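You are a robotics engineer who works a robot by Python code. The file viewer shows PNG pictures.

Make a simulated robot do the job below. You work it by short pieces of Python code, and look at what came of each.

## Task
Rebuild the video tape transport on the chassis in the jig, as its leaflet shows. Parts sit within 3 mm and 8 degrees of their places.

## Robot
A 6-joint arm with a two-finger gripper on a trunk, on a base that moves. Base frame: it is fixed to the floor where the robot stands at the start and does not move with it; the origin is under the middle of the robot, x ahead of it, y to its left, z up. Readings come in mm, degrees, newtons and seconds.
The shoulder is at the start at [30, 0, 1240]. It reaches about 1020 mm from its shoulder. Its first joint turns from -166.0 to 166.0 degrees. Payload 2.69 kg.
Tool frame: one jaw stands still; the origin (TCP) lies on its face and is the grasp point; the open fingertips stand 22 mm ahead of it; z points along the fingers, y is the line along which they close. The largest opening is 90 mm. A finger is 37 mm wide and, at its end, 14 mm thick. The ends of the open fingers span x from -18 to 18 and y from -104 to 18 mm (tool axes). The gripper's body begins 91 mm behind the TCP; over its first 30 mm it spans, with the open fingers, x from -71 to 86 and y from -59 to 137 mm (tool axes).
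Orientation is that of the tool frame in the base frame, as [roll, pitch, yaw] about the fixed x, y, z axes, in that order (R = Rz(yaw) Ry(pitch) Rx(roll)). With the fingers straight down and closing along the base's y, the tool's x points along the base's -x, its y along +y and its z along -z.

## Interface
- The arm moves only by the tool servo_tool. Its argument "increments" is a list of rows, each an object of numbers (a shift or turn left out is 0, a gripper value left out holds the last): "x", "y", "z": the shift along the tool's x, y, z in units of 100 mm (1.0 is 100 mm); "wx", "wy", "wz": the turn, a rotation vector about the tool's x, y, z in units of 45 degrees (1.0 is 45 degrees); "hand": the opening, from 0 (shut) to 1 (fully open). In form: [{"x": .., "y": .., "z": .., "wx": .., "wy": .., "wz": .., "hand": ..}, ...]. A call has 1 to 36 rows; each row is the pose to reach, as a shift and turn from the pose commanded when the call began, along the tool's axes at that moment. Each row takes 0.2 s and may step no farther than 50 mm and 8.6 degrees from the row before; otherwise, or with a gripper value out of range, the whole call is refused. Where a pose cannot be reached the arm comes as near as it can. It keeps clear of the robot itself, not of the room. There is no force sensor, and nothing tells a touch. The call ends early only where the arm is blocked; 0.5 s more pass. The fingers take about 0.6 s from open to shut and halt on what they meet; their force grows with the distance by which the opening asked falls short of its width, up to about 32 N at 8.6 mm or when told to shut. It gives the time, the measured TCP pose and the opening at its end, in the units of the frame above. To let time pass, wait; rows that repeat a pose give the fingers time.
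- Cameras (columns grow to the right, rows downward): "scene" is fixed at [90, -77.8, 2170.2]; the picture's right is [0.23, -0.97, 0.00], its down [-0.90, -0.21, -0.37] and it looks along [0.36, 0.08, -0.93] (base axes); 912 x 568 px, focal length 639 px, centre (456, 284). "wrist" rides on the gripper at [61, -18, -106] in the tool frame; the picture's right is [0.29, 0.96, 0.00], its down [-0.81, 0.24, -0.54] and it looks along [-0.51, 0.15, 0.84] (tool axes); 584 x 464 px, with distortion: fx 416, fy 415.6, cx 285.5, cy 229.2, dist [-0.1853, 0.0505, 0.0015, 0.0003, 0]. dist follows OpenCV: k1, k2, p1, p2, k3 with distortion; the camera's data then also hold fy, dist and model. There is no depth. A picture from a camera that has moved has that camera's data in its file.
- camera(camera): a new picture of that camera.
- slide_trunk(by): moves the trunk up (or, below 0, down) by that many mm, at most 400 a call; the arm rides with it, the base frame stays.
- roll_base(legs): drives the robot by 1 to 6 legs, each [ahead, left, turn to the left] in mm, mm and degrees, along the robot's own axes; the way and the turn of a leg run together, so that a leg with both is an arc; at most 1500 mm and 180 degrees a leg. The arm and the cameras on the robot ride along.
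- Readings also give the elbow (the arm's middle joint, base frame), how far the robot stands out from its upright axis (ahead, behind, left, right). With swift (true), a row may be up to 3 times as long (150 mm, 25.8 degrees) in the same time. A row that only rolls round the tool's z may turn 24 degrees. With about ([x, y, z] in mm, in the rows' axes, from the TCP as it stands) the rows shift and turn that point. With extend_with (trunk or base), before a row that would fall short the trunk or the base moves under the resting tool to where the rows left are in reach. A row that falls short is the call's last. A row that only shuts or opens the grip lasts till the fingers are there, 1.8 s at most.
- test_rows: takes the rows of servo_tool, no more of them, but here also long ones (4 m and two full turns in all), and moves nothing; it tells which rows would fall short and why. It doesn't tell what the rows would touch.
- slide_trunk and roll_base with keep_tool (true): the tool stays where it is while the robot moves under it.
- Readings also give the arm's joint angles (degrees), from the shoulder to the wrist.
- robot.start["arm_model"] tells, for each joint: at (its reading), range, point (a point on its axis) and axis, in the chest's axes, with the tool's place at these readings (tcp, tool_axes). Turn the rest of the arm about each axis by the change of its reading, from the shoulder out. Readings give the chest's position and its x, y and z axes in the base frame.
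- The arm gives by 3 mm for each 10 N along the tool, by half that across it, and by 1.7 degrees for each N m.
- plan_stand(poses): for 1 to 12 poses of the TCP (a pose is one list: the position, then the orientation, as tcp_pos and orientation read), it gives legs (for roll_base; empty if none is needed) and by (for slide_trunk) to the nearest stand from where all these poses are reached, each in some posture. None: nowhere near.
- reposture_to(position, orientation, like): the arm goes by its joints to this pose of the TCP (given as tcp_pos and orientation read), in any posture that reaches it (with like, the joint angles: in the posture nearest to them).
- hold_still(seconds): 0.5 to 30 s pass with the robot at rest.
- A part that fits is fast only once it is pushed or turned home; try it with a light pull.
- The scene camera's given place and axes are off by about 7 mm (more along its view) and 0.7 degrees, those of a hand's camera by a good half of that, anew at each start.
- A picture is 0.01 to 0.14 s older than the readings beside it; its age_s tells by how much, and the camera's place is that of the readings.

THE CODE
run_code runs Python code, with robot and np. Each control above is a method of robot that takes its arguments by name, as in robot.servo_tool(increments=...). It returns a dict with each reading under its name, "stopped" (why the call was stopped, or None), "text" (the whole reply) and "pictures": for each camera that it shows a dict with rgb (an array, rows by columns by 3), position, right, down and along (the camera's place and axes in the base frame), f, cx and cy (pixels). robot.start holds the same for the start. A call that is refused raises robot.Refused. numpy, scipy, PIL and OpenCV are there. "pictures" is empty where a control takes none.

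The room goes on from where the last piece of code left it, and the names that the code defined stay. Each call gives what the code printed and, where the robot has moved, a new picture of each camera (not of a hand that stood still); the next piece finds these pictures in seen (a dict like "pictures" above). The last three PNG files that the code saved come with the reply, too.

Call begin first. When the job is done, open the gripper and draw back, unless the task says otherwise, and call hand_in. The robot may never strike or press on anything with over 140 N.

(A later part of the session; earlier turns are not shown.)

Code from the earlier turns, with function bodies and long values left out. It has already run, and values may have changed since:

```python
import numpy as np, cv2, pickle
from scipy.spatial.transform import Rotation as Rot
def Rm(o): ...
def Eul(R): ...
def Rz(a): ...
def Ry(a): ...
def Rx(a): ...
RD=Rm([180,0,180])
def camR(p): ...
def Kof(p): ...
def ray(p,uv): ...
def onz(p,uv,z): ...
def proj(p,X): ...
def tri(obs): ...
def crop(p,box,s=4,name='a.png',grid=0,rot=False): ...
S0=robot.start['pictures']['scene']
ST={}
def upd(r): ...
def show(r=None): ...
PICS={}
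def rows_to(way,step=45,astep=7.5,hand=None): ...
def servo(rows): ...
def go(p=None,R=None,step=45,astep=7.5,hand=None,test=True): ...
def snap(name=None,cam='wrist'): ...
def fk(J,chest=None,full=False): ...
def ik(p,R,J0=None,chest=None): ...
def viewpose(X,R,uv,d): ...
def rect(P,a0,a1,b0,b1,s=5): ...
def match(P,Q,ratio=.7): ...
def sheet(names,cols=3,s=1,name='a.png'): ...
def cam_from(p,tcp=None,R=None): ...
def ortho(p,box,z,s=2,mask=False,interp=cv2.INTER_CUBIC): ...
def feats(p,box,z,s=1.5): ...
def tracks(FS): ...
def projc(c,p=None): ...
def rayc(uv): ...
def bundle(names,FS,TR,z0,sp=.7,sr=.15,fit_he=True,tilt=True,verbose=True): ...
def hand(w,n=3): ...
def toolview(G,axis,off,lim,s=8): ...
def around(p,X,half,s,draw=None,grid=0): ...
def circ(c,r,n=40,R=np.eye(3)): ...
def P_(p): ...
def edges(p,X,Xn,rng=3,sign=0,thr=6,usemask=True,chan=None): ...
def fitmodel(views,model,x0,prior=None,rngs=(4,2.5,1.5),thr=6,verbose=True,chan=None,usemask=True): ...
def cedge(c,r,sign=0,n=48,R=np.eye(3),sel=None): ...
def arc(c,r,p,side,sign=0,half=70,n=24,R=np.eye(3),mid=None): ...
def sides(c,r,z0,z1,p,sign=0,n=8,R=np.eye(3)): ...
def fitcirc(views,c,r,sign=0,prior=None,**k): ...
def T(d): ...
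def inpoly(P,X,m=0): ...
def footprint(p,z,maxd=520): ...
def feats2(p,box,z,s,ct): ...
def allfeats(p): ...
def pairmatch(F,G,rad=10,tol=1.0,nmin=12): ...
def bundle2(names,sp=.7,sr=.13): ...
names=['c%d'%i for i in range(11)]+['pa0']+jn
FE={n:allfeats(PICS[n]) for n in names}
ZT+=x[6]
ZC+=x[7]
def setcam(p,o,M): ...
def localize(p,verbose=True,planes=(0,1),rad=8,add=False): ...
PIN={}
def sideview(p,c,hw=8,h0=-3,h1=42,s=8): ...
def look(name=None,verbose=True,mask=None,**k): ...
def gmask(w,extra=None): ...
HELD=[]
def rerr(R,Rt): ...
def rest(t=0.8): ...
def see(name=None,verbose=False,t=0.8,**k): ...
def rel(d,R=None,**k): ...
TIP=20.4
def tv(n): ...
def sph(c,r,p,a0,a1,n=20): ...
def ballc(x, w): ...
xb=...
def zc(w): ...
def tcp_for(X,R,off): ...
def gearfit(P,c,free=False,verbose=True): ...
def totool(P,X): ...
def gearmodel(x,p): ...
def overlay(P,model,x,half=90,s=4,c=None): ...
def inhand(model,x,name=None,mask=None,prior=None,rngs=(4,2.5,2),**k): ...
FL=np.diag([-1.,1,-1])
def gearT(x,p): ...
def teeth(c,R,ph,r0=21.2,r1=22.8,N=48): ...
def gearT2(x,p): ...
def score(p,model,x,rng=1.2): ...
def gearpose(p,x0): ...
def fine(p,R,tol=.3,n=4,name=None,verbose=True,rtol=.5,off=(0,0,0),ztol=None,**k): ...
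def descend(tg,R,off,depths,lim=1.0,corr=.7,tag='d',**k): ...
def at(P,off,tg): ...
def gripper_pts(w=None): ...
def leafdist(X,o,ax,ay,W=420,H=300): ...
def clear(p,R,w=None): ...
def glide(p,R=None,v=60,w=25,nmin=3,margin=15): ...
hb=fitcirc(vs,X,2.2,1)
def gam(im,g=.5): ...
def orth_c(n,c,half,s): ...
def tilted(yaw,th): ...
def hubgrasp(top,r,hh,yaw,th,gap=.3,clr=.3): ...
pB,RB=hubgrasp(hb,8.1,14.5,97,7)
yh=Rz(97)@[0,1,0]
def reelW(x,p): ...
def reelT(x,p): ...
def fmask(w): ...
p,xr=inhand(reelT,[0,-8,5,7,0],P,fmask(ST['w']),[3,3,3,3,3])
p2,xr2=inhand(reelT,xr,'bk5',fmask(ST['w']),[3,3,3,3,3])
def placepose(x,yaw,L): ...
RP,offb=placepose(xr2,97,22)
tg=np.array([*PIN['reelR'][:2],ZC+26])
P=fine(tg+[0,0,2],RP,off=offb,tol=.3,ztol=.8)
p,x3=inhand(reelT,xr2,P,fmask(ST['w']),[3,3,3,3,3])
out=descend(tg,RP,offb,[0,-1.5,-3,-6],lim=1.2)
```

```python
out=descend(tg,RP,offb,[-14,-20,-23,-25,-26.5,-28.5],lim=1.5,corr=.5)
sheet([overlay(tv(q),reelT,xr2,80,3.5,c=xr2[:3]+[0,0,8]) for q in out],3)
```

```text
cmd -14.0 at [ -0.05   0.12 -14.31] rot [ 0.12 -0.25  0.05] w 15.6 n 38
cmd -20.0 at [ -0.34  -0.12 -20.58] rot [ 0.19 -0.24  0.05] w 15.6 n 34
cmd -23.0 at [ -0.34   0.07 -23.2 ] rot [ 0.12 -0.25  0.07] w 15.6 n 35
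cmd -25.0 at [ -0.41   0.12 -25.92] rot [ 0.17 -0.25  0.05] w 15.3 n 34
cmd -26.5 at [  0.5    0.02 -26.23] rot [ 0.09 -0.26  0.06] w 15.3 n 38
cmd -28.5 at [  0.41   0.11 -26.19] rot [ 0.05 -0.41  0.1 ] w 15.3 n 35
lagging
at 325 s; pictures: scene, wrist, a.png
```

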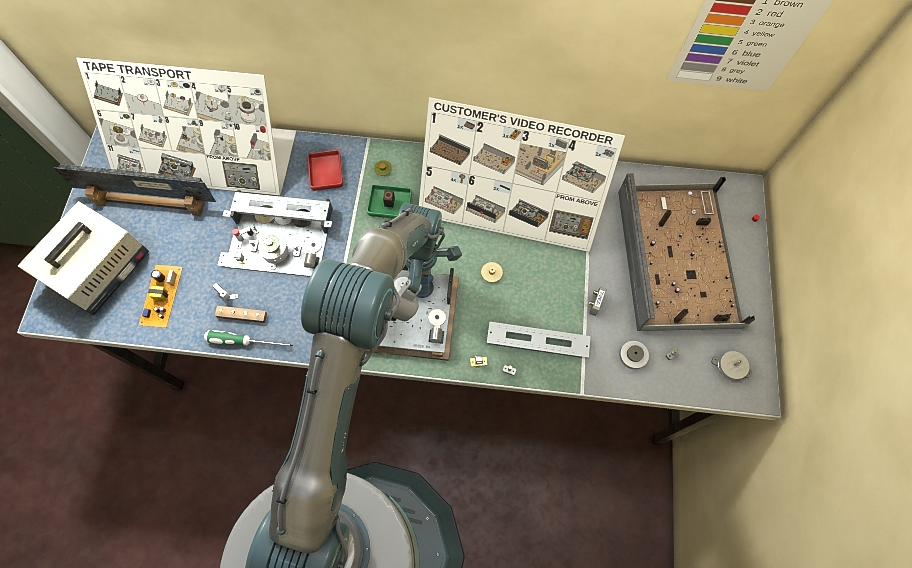

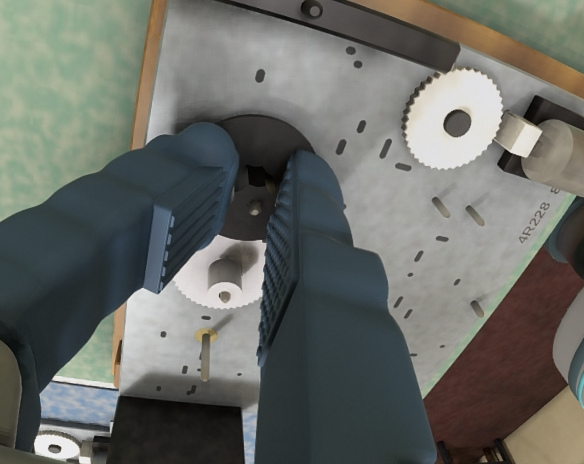

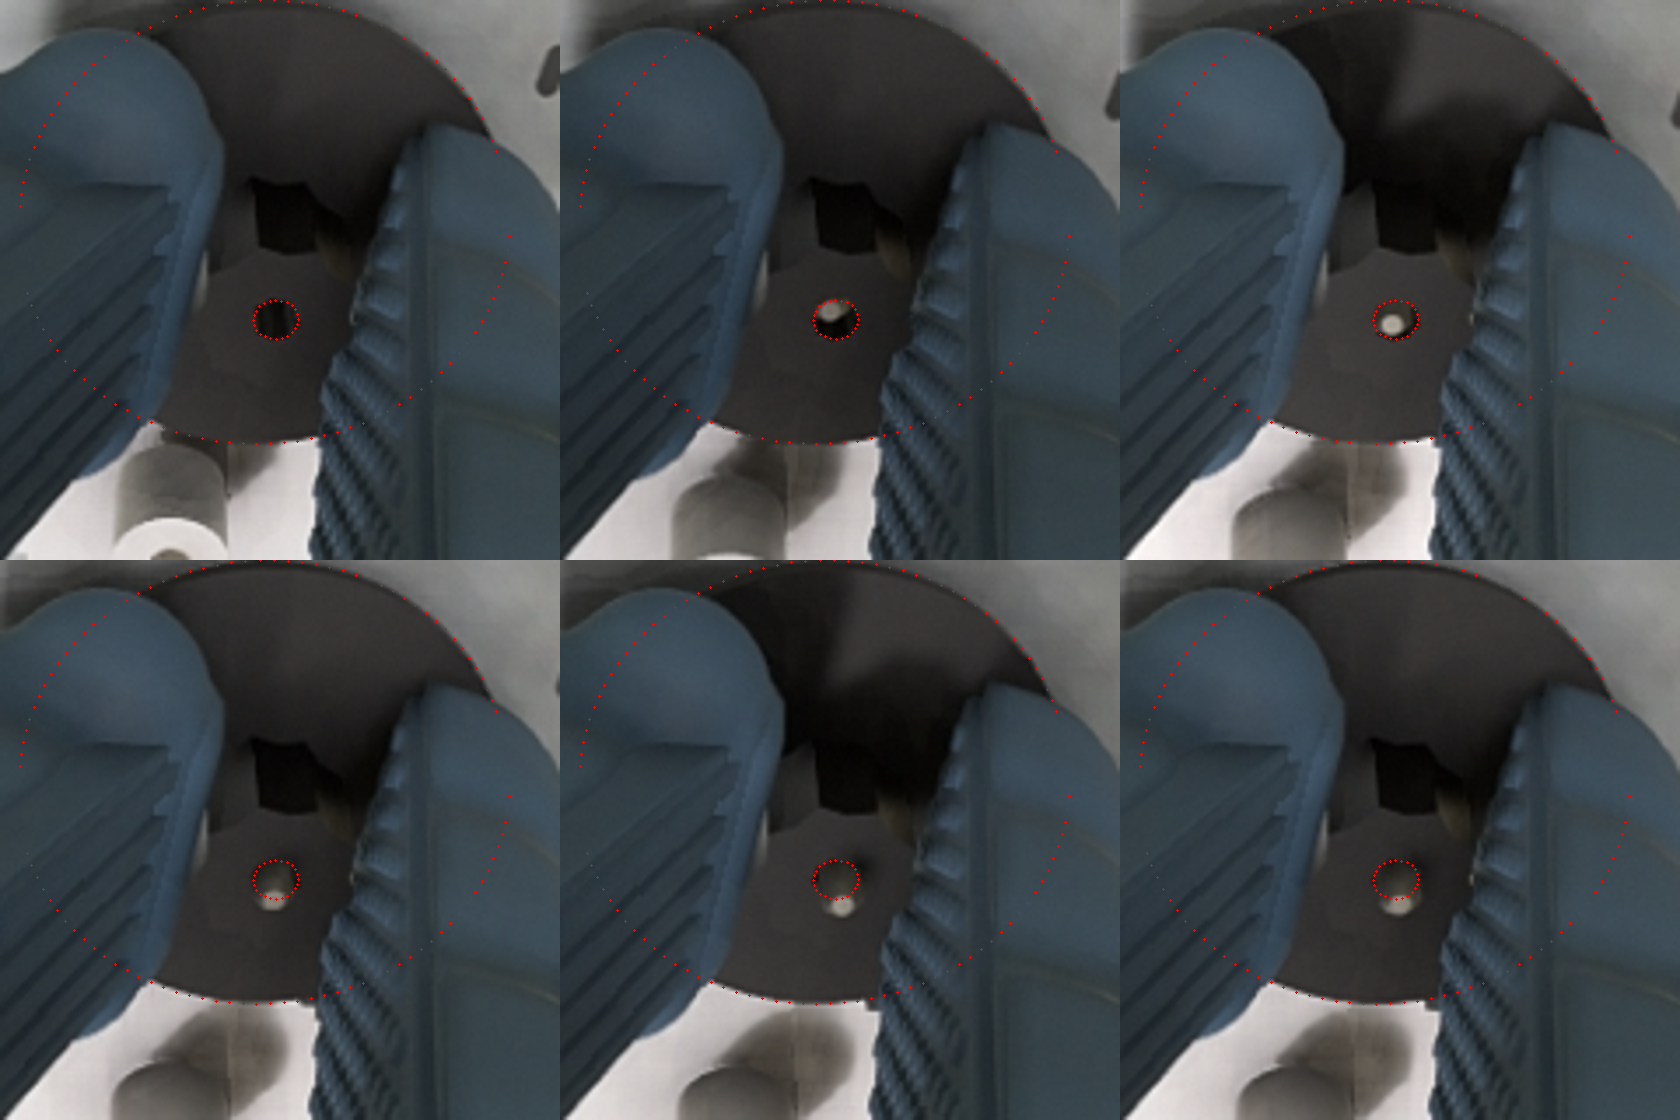

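```python
glide(ST['p']+[0,0,2],v=10); hand(24); HELD[:]=[]; glide(ST['p']+ST['R']@[0,1.5,-3],v=10); glide(ST['p']+[0,0,75],Rz(97)@RD,v=60); P=see('bk6')
xx=fitmodel([P],reelW,[tg[0],tg[1],ZC+22,0,0],[3,3,3,3,3],rngs=(3,2,1.5)); print(xx[2]-ZC)
hand(45); CC=np.array([673,-20,797.])
for i,(yaw,uv,dd) in enumerate([(97,(400,110),240),(97,(215,200),215),(45,(215,120),215)]):
    R=Rz(yaw)@RD; q=viewpose(CC,R,uv,dd); q[2]=max(q[2],918); print(q,clear(q,R)); glide(q,R,v=100); see('cr%d'%i,True,add=True)
sheet([around(n,CC,60,5,grid=20) for n in ('cr0','cr1','cr2','j9')],2)
```

```text
fit [587.94 123.12 839.06   0.25   0.41] sd [0.09 0.1  0.32 0.33 0.35] n 98 med 0.12
21.385577449164543
[731.44  10.14 918.  ] {'leaf1': np.float64(468.0), 'leaf2': np.float64(40.0), 'back': np.float64(204.0), 'right': np.float64(591.0)}
loc [731.38   9.95 919.39] dev [-1.12  0.35 -0.41  0.08 -0.05 -0.1 ] sd [0.06 0.04 0.11] [194, 61] e 0.19
[655.98 -63.75 918.  ] {'leaf1': np.float64(555.0), 'leaf2': np.float64(105.0), 'back': np.float64(287.0), 'right': np.float64(527.0)}
loc [654.66 -64.05 917.05] dev [-1.04 -0.15 -1.25  0.02  0.09 -0.13] sd [0.11 0.05 0.11] [234, 0] e 0.25
[646.12  -0.99 918.  ] {'leaf1': np.float64(490.0), 'leaf2': np.float64(120.0), 'back': np.float64(287.0), 'right': np.float64(599.0)}
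loc [647.57  -0.85 917.93] dev [-1.63 -1.25  0.13 -0.01 -0.11 -0.05] sd [0.11 0.07 0.1 ] [137, 21] e 0.33
at 340 s; pictures: scene, wrist, a.png
```

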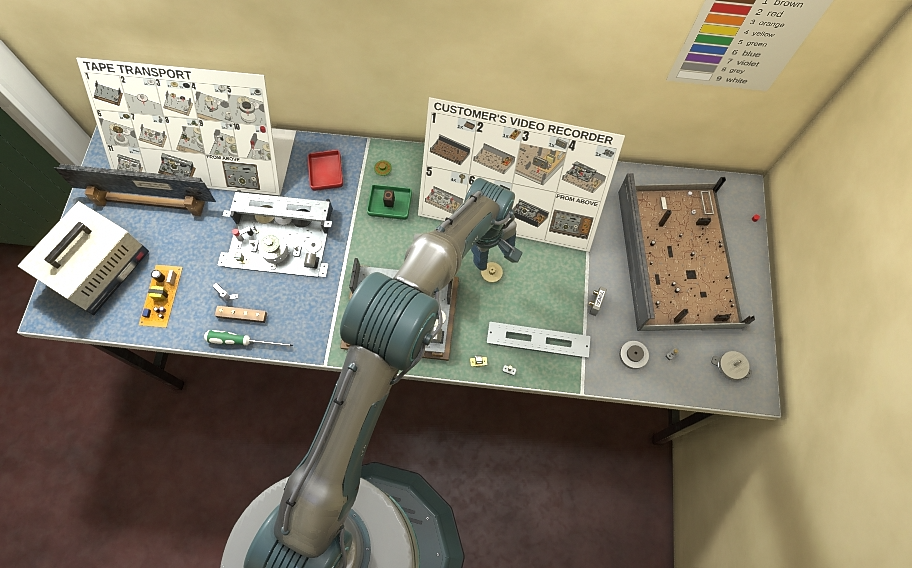

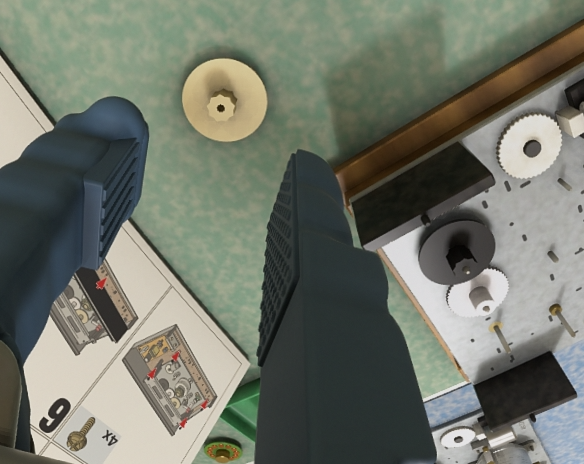

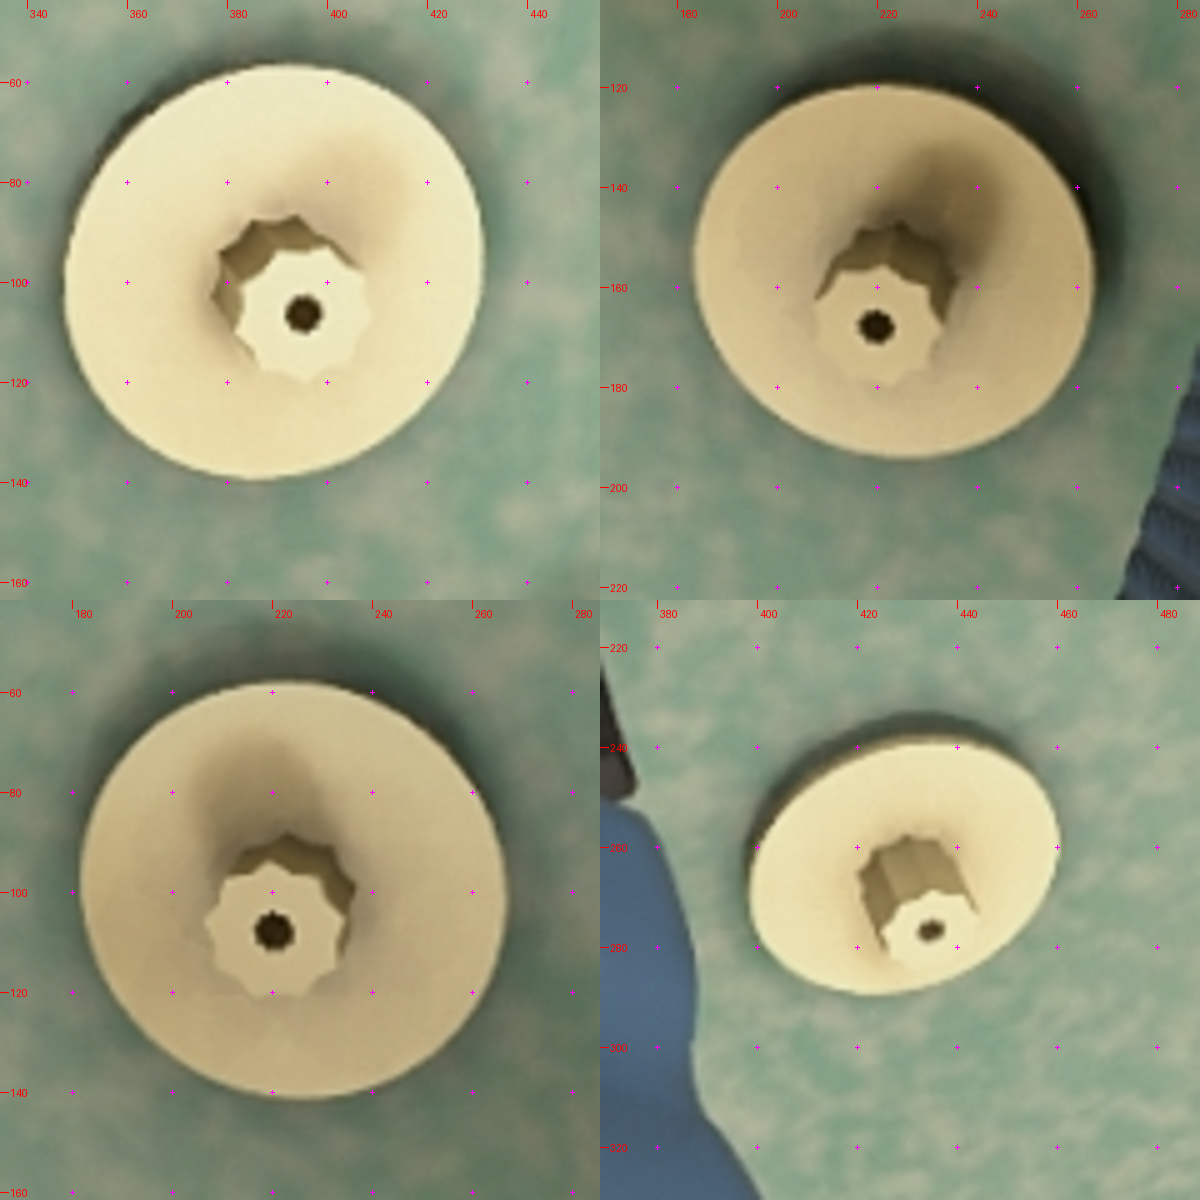

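```python
vs=['cr0','cr1','cr2','j9']
X=T(dict(zip(vs,[(395.2,106.2),(219.8,168),(220.2,107.7),(434.7,276.4)]))); hc=fitcirc(vs,X,2.1,1); print(hc[2]-ZT)
hc=fitmodel(vs[:3],reelW,list(hc[:2])+[ZT+22,0,0],[3,3,.1,.01,.01],rngs=(2,1.5))
pB,RB=hubgrasp(hc,8.0,14.5,97,7)
hand(28); glide(pB+yh*2+[0,0,110],RB,v=100); glide(pB+yh*2+[0,0,22],RB); P=fine(pB+yh*2+[0,0,22],RB,tol=.8,add=True)
hc2=fitmodel([P],reelW,hc,[3,3,.1,.01,.01],rngs=(3,2,1.5)); pB,RB=hubgrasp(hc2,8.0,14.5,97,7)
glide(pB+yh*1.5+[0,0,2],RB,v=20); P=fine(pB,RB,tol=.35,name='cr3')
p,xr=inhand(reelT,[0,-8,5,7,0],P,fmask(ST['w']),[3,3,3,3,3])
assert abs(xr[1]+8)<1 and abs(xr[2]-5)<1.2
glide(ST['p']+[0,0,-.5],nmin=1); hand(19); hand(13.5,3); P=see('cr4'); print(ST['w'],P['tv']-pB)
glide(ST['p']+[0,0,6],v=10); rest(1); p2,xr2=inhand(reelT,xr,'cr5',fmask(ST['w']),[3,3,3,3,3]); print(ST['w'])
sheet([overlay(p,reelT,xr,100,4),overlay(p2,reelT,xr2,100,4)],2)
```

```text
[675.07 -19.92 805.4 ] maxerr 0.3
fit [675.05 -19.94 805.61   2.06] sd [0.03 0.04 0.08 0.03] n 192 med 0.11
21.994134406127614
fit [675.05 -19.9  805.66   0.    -0.  ] sd [0.03 0.03 0.06 0.01 0.01] n 372 med 0.17
fine err [-0.54  0.43 -0.13] [-0.03 -0.01 -0.17] n 193 sd [0.05 0.05 0.09] it 1
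fit [674.98 -19.72 805.58  -0.    -0.  ] sd [0.07 0.07 0.1  0.01 0.01] n 80 med 0.49
fine err [ 0.9  -0.34 -0.37] [-0.02 -0.01 -0.17] n 154 sd [0.05 0.04 0.08] it 4
fit [-1.59 -7.78  6.9   6.57 -0.42] sd [0.09 0.05 0.2  0.31 0.21] n 80 med 0.25
Traceback (most recent call last):
  File "code56", line 10, in <module>
    assert abs(xr[1]+8)<1 and abs(xr[2]-5)<1.2
           ^^^^^^^^^^^^^^^^^^^^^^^^^^^^^^^^^^^
AssertionError
at 356 s; pictures: scene, wrist
```

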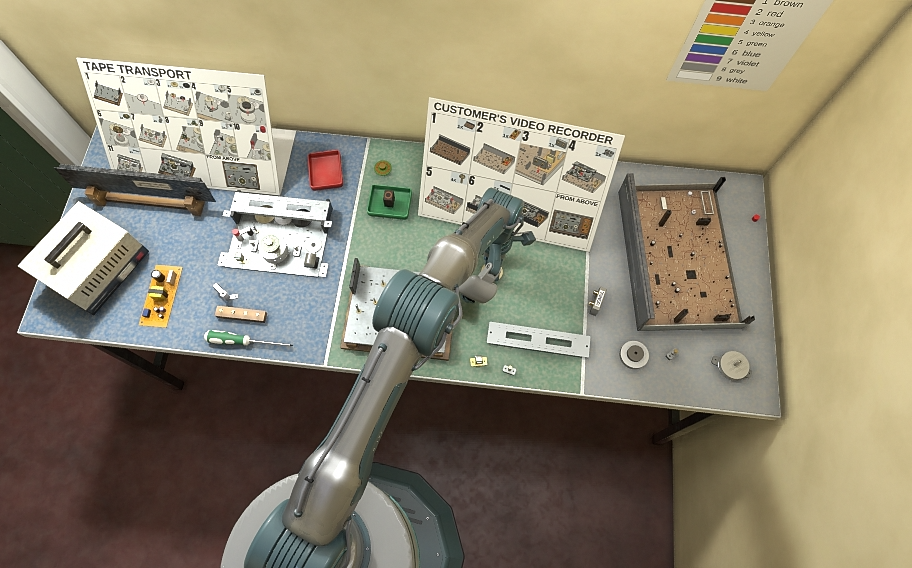

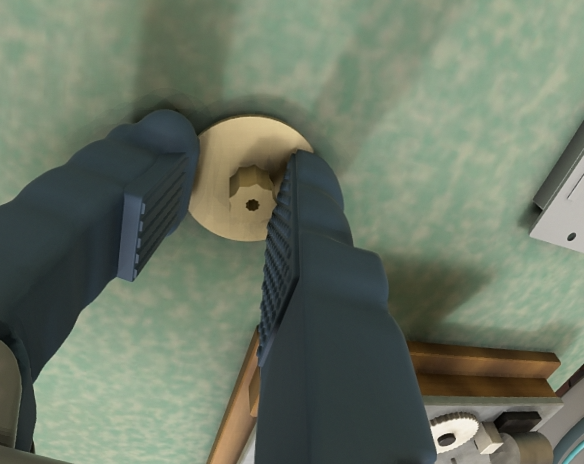

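```python
fn=r'''
def fine(p,R,tol=.3,n=8,name=None,verbose=True,rtol=.5,off=(0,0,0),ztol=None,**k):
    p=np.array(p,float); off=np.array(off,float); P=see(name,**k); T=np.array([tol,tol,ztol or tol]); log=[]
    for i in range(n+1):
        e=p-(P['tv']+P['Rv']@off); re=rerr(R,P['Rv']); log.append(np.round(-e,1).tolist())
        if (np.all(np.abs(e)<T) and np.abs(re).max()<rtol) or i==n: break
        Rn=R if np.abs(re).max()>=rtol*.7 else P['Rv']; g=1 if np.abs(e).max()>1.5 else .6
        glide(p-(1-g)*e-Rn@off,Rn,v=20,nmin=2,margin=5); P=see(name,**k)
    if verbose: print('fine err',-e,-re,'n',P['nloc'],'sd',P['sd'][:3],'it',i,log if verbose>1 else '')
    return P
'''
exec(fn)
def reelC(x,p):
    R=Rot.from_rotvec(np.radians([x[3],x[4],0])).as_matrix()@FL; top=np.array(x[:3])
    return [cedge(top,2.1,0,24,R),cedge(top-R[:,2]*14.5,25,0,100,R)]
p,xr=inhand(reelC,[0,-8,5,7,0],P,fmask(ST['w']),[3,3,3,3,3],rngs=(3,1.5,1)); print(totool(P,hc2[:3]))
assert abs(xr[1]+7.8)<1 and abs(xr[2]-5)<1.2
hand(19); hand(13.5,3); P=see('cr4'); print(ST['w'],P['tv']-pB)
glide(ST['p']+[0,0,6],v=10); rest(1); p2,xr2=inhand(reelC,xr,'cr5',fmask(ST['w']),[3,3,3,3,3],rngs=(3,1.5,1)); print(ST['w'])
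sheet([overlay(p,reelC,xr,100,4),overlay(p2,reelC,xr2,100,4)],2)
```

```text
fit [-0.26 -7.93  4.66  6.92  0.08] sd [0.08 0.05 0.21 0.3  0.21] n 72 med 0.08
[-0.47 -7.04  4.82]
15.2 [ 0.91 -0.37 -0.42]
fit [-0.28 -7.53  4.63  6.94 -0.06] sd [0.11 0.07 0.26 0.54 0.23] n 56 med 0.14
15.2
at 361 s; pictures: scene, wrist, a.png
```

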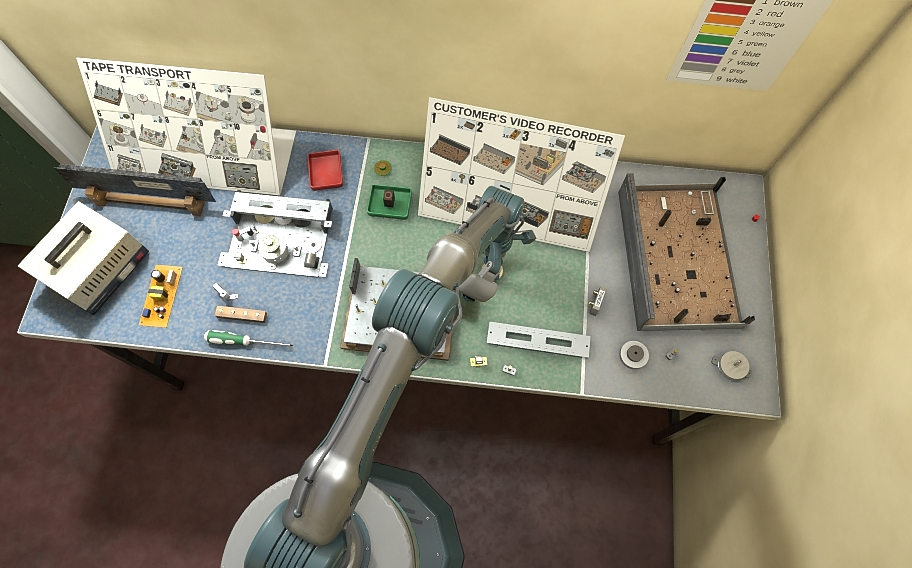

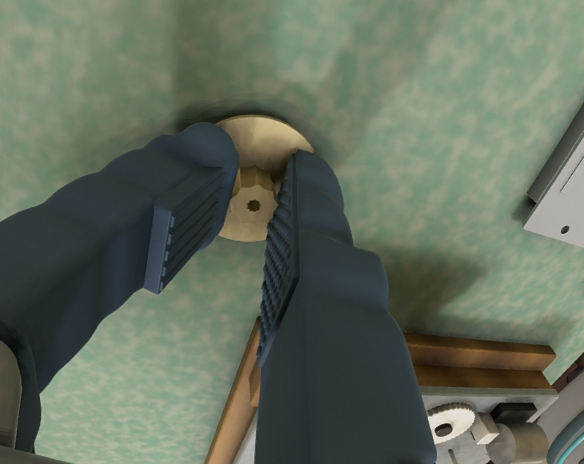

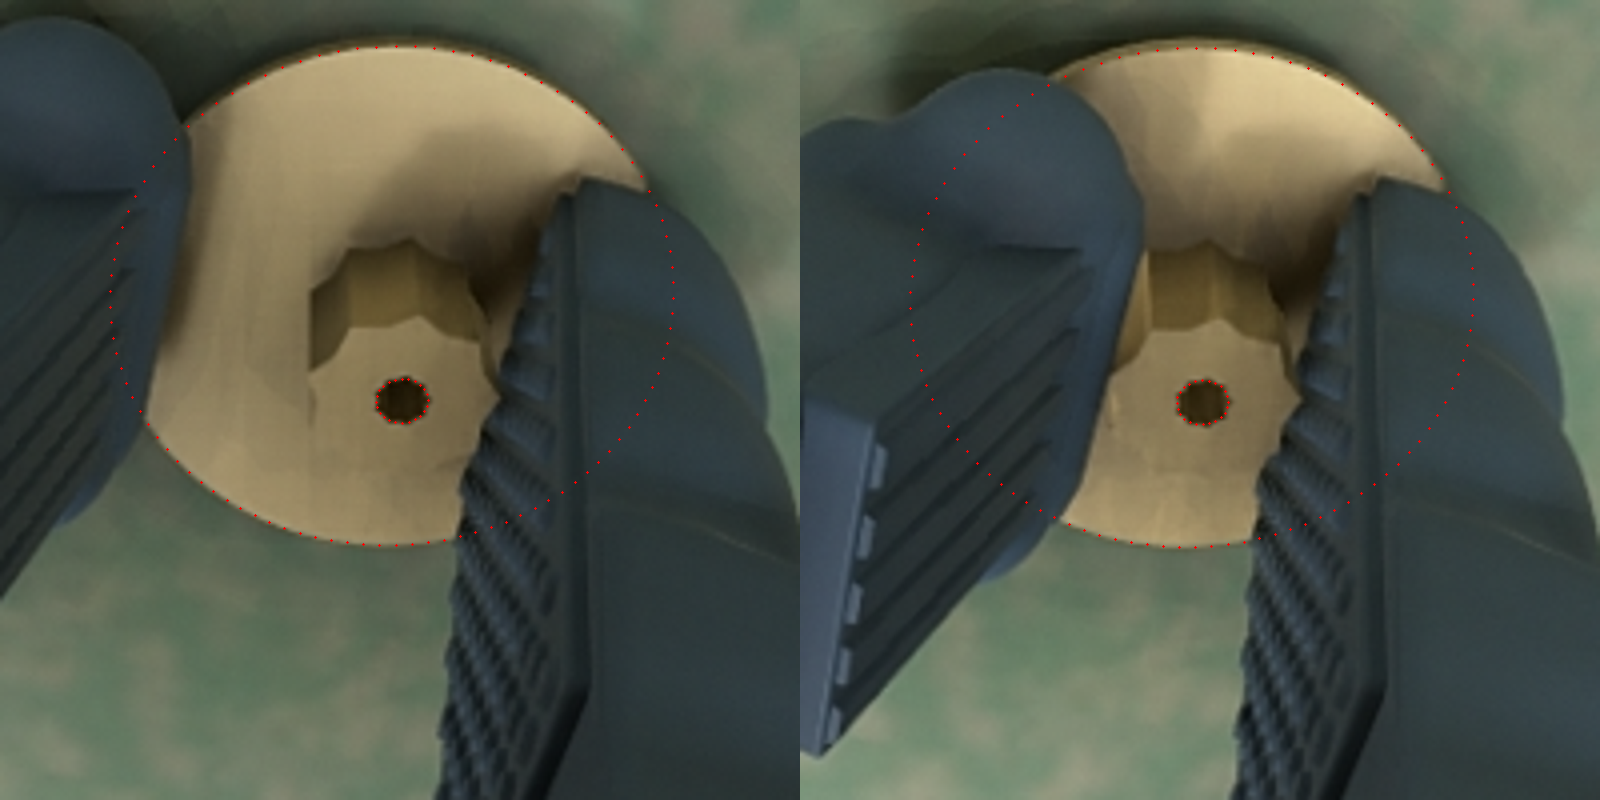

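```python
RP,offb=placepose(xr2,97,22); HELD[:]=[np.r_[circ([0,-9,21],28),circ([0,-8,3],9)]]
look(verbose=False); glide(ST['p']+[-10,0,125],RP,v=50)
tg=np.array([*PIN['reelL'][:2],ZC+26])
glide(tcp_for(tg+[0,0,75],RP,offb),RP,v=60); see(); glide(tcp_for(tg+[0,0,3],RP,offb),RP,v=35); P=fine(tg+[0,0,2],RP,off=offb,tol=.3,ztol=.8,verbose=2)
p,x3=inhand(reelC,xr2,P,fmask(ST['w']),[3,3,3,3,3],rngs=(1.5,1))
assert np.abs(x3[:3]-xr2[:3]).max()<1
out=descend(tg,RP,offb,[0,-1.5,-3,-6,-14,-21,-25,-26.5,-28.5],lim=1.5,corr=.5)
sheet([overlay(tv(q),reelC,xr2,80,2.7,c=xr2[:3]+[0,0,8]) for q in out[-4:]],4)
```

```text
fine err [-0.63  0.05 -0.12] [ 0.05 -0.22 -0.15] n 194 sd [0.09 0.04 0.11] it 8 [[0.4, -0.1, 0.3], [0.4, -0.2, 0.3], [0.5, -0.1, 1.1], [-0.3, 0.4, 0.1], [-0.2, 0.5, 0.2], [0.0, -0.4, -0.1], [0.0, -0.4, -0.1], [0.2, -1.3, 0.5], [-0.6, 0.1, -0.1]]
fit [-0.23 -7.51  4.56  7.2  -0.16] sd [0.12 0.06 0.27 0.55 0.23] n 53 med 0.16
cmd 0.0 at [-0.07  0.33 -0.36] rot [ 0.05 -0.25 -0.14] w 15.2 n 185
cmd -1.5 at [-0.1   0.46 -1.05] rot [ 0.05 -0.26 -0.15] w 15.2 n 189
cmd -3.0 at [-0.14  0.5  -2.91] rot [ 0.04 -0.25 -0.15] w 15.2 n 184
cmd -6.0 at [ 0.08 -0.02 -5.89] rot [ 0.05 -0.24 -0.14] w 15.2 n 173
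cmd -14.0 at [  0.16  -0.1  -14.17] rot [ 0.07 -0.25 -0.16] w 15.2 n 139
cmd -21.0 at [  0.46  -0.15 -21.43] rot [ 0.11 -0.12 -0.14] w 15.2 n 123
cmd -25.0 at [  0.57  -0.   -24.51] rot [ 0.02 -0.24 -0.13] w 15.2 n 112
cmd -26.5 at [ -0.24  -0.06 -25.86] rot [ 0.06 -0.24 -0.15] w 15.2 n 100
cmd -28.5 at [ -0.19  -0.   -26.08] rot [ 0.05 -0.22 -0.13] w 15.2 n 100
lagging
at 398 s; pictures: scene, wrist, a.png
```

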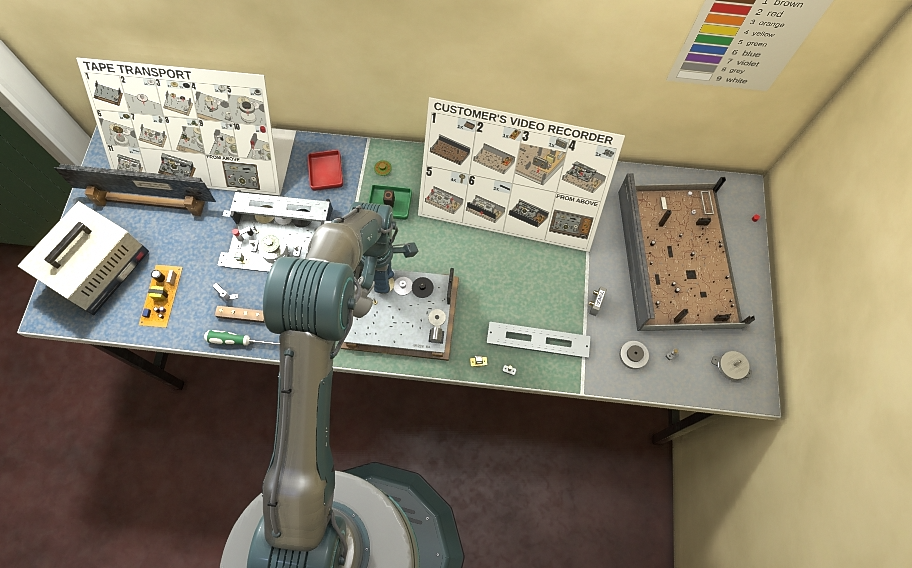

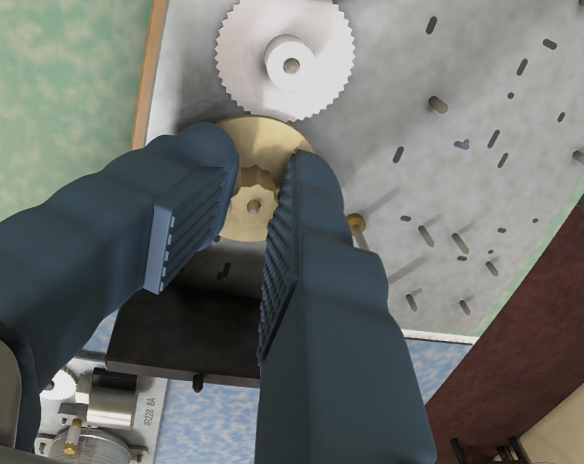

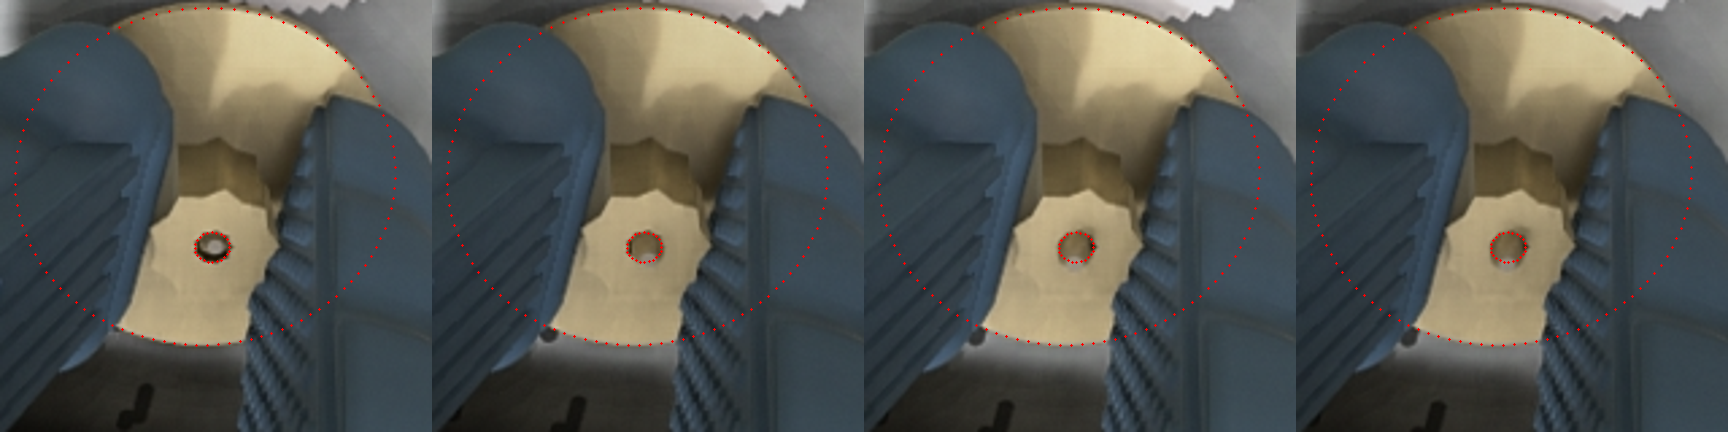

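```python
glide(ST['p']+[0,0,2],v=10); hand(24); HELD[:]=[]; glide(ST['p']+ST['R']@[0,1.5,-3],v=10); glide(ST['p']+[0,0,85],Rz(97)@RD,v=60); hand(90); P=see('cr6')
xx=fitmodel([P],lambda x,p:[cedge(np.array(x[:3]),2.1),cedge(np.array(x[:3])-[0,0,14.5],25,0,100)],[tg[0],tg[1],ZC+22],[3,3,3],rngs=(3,2,1)); print(xx[2]-ZC)
glide([480,150,1020],Rz(7)@RD,v=100)
r=upd(robot.roll_base(legs=[[60,-390,0]])); print(r['text'])
```

```text
fit [576.49 211.98 839.54] sd [0.04 0.09 0.29] n 141 med 0.09
21.866747011367693
t: 411.9
tcp_pos: [535.7, -232.4, 1018.9]
orientation: [180.0, 0.3, -172.5]
gripper_width: 89.6
joint angles: [-0.2, 17.9, 0.0, 115.4, 0.0, 46.3, -7.9]
elbow: [229.9, -232.0, 1485.8]
trunk travel left (down, up): [-181.0, 359.0]
robot x, y, heading: [36.3, -229.9, -0.4]
stands out: [564.0, 270.0, 270.0, 270.0]
chest position: [40.5, -228.6, 1111.9]
chest axes: [[0.9999, -0.0111, -0.0025], [0.0111, 0.9999, -0.0007], [0.0026, 0.0007, 1.0]]
at 412 s; pictures: scene, wrist
```

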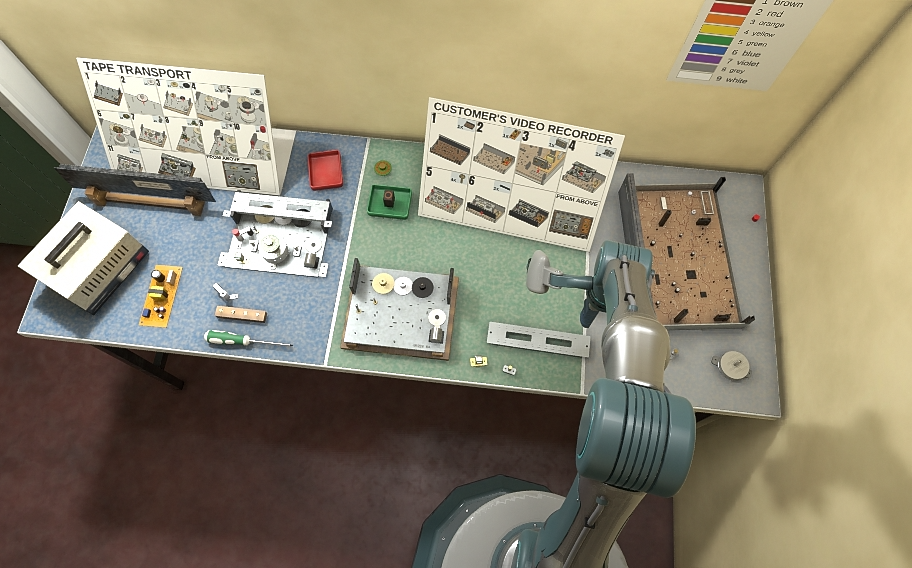

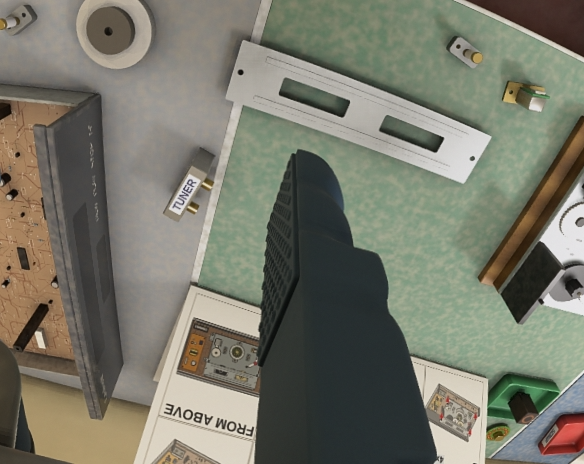

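```python
print(onz(S0,(673,430),0),onz(S0,(675,560),0),onz(S0,(768,172),783))
views=[('a0',(480,-60,790),7,0,(170,130),260),('a1',(455,-80,795),-50,0,(170,170),235),('a2',(470,-90,795),70,0,(170,170),235),('a3',(520,-180,790),7,0,(150,90),260),('a4',(520,-230,790),70,0,(150,150),260),
 ('a5',(560,-420,795),60,0,(150,170),260),('a6',(560,-420,795),7,0,(150,150),260),('a7',(560,-420,795),-50,0,(170,170),260),('a8',(575,-590,800),-75,0,(170,190),260),('a9',(575,-590,800),-20,0,(150,170),250),('a10',(575,-590,800),20,-12,(170,220),260),('a11',(575,-590,800),7,10,(170,90),240)]
for n,C,yaw,ty,uv,dd in views:
    R=Rz(yaw)@Ry(ty)@RD; q=viewpose(C,R,uv,dd); q[2]=max(q[2],925); glide(q,R,v=120); rest(.8); p=snap(n); PICS[n]=cam_from(p); print(n,q,min(clear(q,R).values()))
sheet([v[0] for v in views[:6]]); sheet([v[0] for v in views[6:]],name='b.png')
```

```text
[ 580.86 -708.37    0.  ] [ 181.69 -758.19    0.  ] [1097.98 -642.85  783.  ]
a0 [441.44  -3.95 925.  ] 332.0
a1 [467.21 -15.51 925.  ] 268.0
a2 [ 408.04 -111.67  925.  ] 294.0
a3 [ 499.19 -105.03  925.  ] 282.0
a4 [ 440.27 -247.95  925.  ] 267.0
a5 [ 475.52 -434.47  925.  ] 178.0
a6 [ 507.81 -357.11  925.  ] 222.0
a7 [ 567.68 -344.34  925.  ] 185.0
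a8 [ 608.34 -515.29  925.  ] 95.0
a9 [ 549.8  -512.71  925.  ] 65.0
Traceback (most recent call last):
  File "code60", line 6, in <module>
    R=Rz(yaw)@Ry(ty)@RD; q=viewpose(C,R,uv,dd); q[2]=max(q[2],925); glide(q,R,v=120); rest(.8); p=snap(n); PICS[n]=cam_from(p); print(n,q,min(clear(q,R).values()))
                                                                    ~~~~~^^^^^^^^^^^
Exception: clearance {'leaf1': np.float64(1019.0), 'leaf2': np.float64(427.0), 'back': np.float64(535.0), 'right': np.float64(13.0)} at 0.82
at 449 s; pictures: scene, wrist
```

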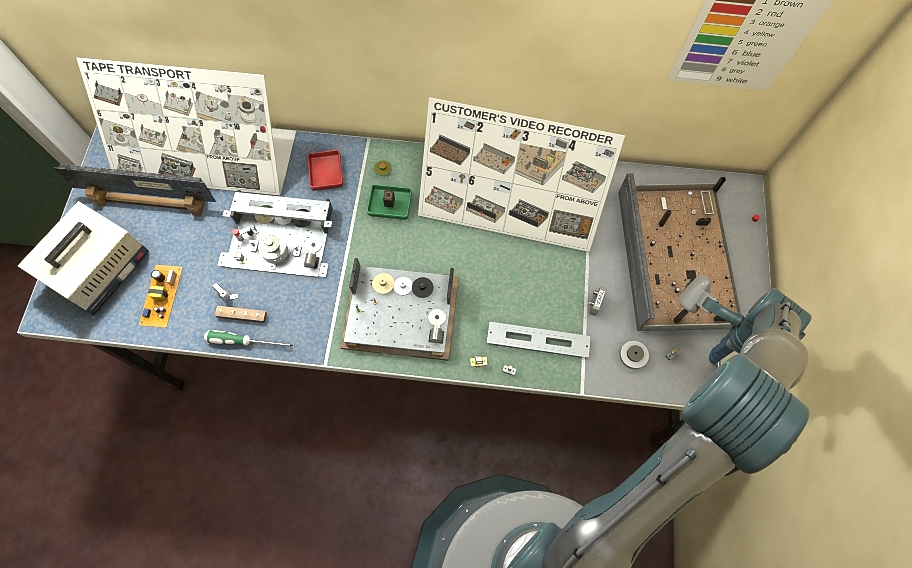

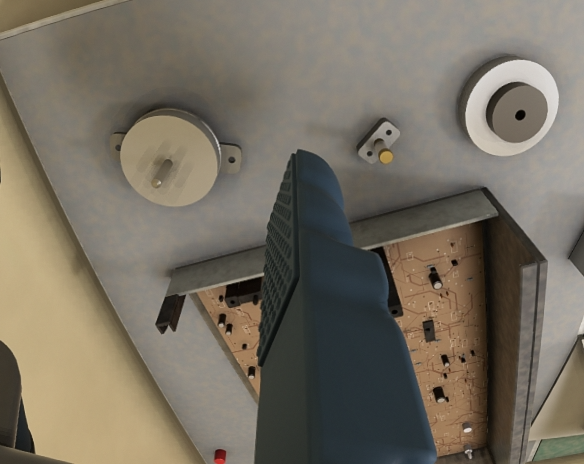

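```python
for n,q,R in [('a10',[500,-540,925],Rz(-20)@Ry(-15)@RD),('a11',[560,-545,915],Rz(-45)@Ry(8)@RD)]:
    glide(q,R,v=120); rest(.8); p=snap(n); PICS[n]=cam_from(p); print(n,q,min(clear(q,R).values()))
an=['a%d'%i for i in range(12)]
sheet(an[:6]); sheet(an[6:],name='b.png')
for n in an+['bk0','bk1','bk2','cr0','cr1','cr2']: FE[n]=allfeats(PICS[n])
print([len(FE[n][0][0]) for n in an])
names2=names+an+['bk0','bk1','bk2','cr0','cr1','cr2']
x,cm,XM,TRS,e,ti=bundle2(names2)
```

```text
a10 [500, -540, 925] 45.0
a11 [560, -545, 915] 49.0
[1656, 1414, 1011, 1522, 1414, 1540, 1954, 1040, 823, 1015, 795, 1290]
med err 0.13279418722058656 0.179084319029536 HE [-0.32  0.17 -0.69 -0.   -0.03 -0.  ] +- [0.14 0.14 0.83 0.02 0.02 0.03] ZT 785.0295028848382 ZC 819.0506454912887 tilt [-0.03 -0.01] [0.82 0.82 0.02 0.03]
c0 [-0.04 -0.11 -0.17  0.08 -0.01 -0.05] 787 0
c1 [-0.64 -0.55 -0.13 -0.01  0.02  0.1 ] 865 0
c2 [ 0.1  -1.01  1.05 -0.01 -0.02 -0.04] 722 0
c3 [-0.62 -0.25  0.53 -0.05  0.03  0.06] 474 0
c4 [ 0.24 -1.94  1.01  0.08  0.01 -0.05] 697 0
c5 [ 0.82 -0.06 -0.58 -0.02 -0.07 -0.16] 1083 0
c6 [ 0.   -0.19  0.21  0.   -0.2   0.07] 1154 0
c7 [-0.35 -0.9   0.87  0.05 -0.02  0.32] 561 0
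c8 [-0.3   0.16  1.17  0.04  0.    0.11] 687 0
c9 [ 0.15  0.55  1.2   0.08 -0.16  0.14] 636 48
c10 [-0.33 -0.53  0.4  -0.02  0.14 -0.23] 814 204
pa0 [ 0.2   0.35  0.51 -0.    0.04 -0.02] 439 0
j0 [ 1.29  0.93  0.09 -0.01 -0.04  0.08] 902 262
j1 [ 0.63 -0.5   0.83  0.04 -0.07  0.08] 715 142
j2 [-0.07  0.03 -0.13  0.06  0.11 -0.01] 323 192
j3 [ 0.46  1.16 -0.2  -0.22  0.03 -0.11] 495 165
j4 [-0.42 -0.35 -0.71 -0.11  0.03 -0.09] 261 197
j5 [ 0.74  0.15 -0.45  0.04  0.08  0.08] 187 108
j6 [ 0.57 -0.64  1.    0.09 -0.11  0.21] 749 238
j7 [ 1.27  0.49 -1.06  0.07 -0.07 -0.05] 726 133
j8 [-0.04 -0.04  0.69 -0.09  0.05  0.34] 525 174
j9 [ 0.02  1.49  0.08 -0.17  0.07  0.1 ] 549 189
j10 [ 0.17  0.87 -0.28  0.06 -0.01 -0.06] 287 177
a0 [ 0.56  0.54  0.86  0.04  0.06 -0.05] 720 27
a1 [-0.05  1.61 -1.55  0.05  0.08 -0.07] 462 0
a2 [ 0.48  1.01  0.18  0.02 -0.07 -0.05] 202 0
a3 [ 0.09  0.48 -0.58  0.13 -0.01 -0.03] 691 0
a4 [-0.76  0.98  0.07  0.01  0.03 -0.08] 591 0
a5 [-0.85  0.94  1.13 -0.06 -0.07 -0.05] 453 0
a6 [-1.2   1.34 -1.17  0.08 -0.05 -0.12] 728 0
a7 [ 1.09  0.62 -2.16  0.09  0.06  0.45] 93 0
a8 [ 3.35 -0.5  -0.61  0.03 -0.03 -0.13] 230 0
a9 [-0.46 -2.1   0.14 -0.2   0.03 -0.21] 168 0
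a10 [-2.25 -1.85 -1.29 -0.19  0.05 -0.26] 132 0
a11 [ 1.28 -2.31 -0.96 -0.08 -0.02 -0.21] 342 0
bk0 [-0.97 -0.04  0.25  0.03  0.07 -0.02] 395 0
bk1 [-0.87 -0.18  0.42 -0.04  0.04  0.01] 348 0
bk2 [-0.28  0.19 -0.09  0.01 -0.06  0.01] 341 0
cr0 [-0.91  0.79 -0.16  0.07 -0.02 -0.05] 474 76
cr1 [-0.64  0.22 -0.85  0.01  0.09 -0.07] 429 14
cr2 [-1.47 -0.83  0.44 -0.01 -0.07 -0.01] 165 48
at 453 s; pictures: scene, wrist, a.png, b.png
```

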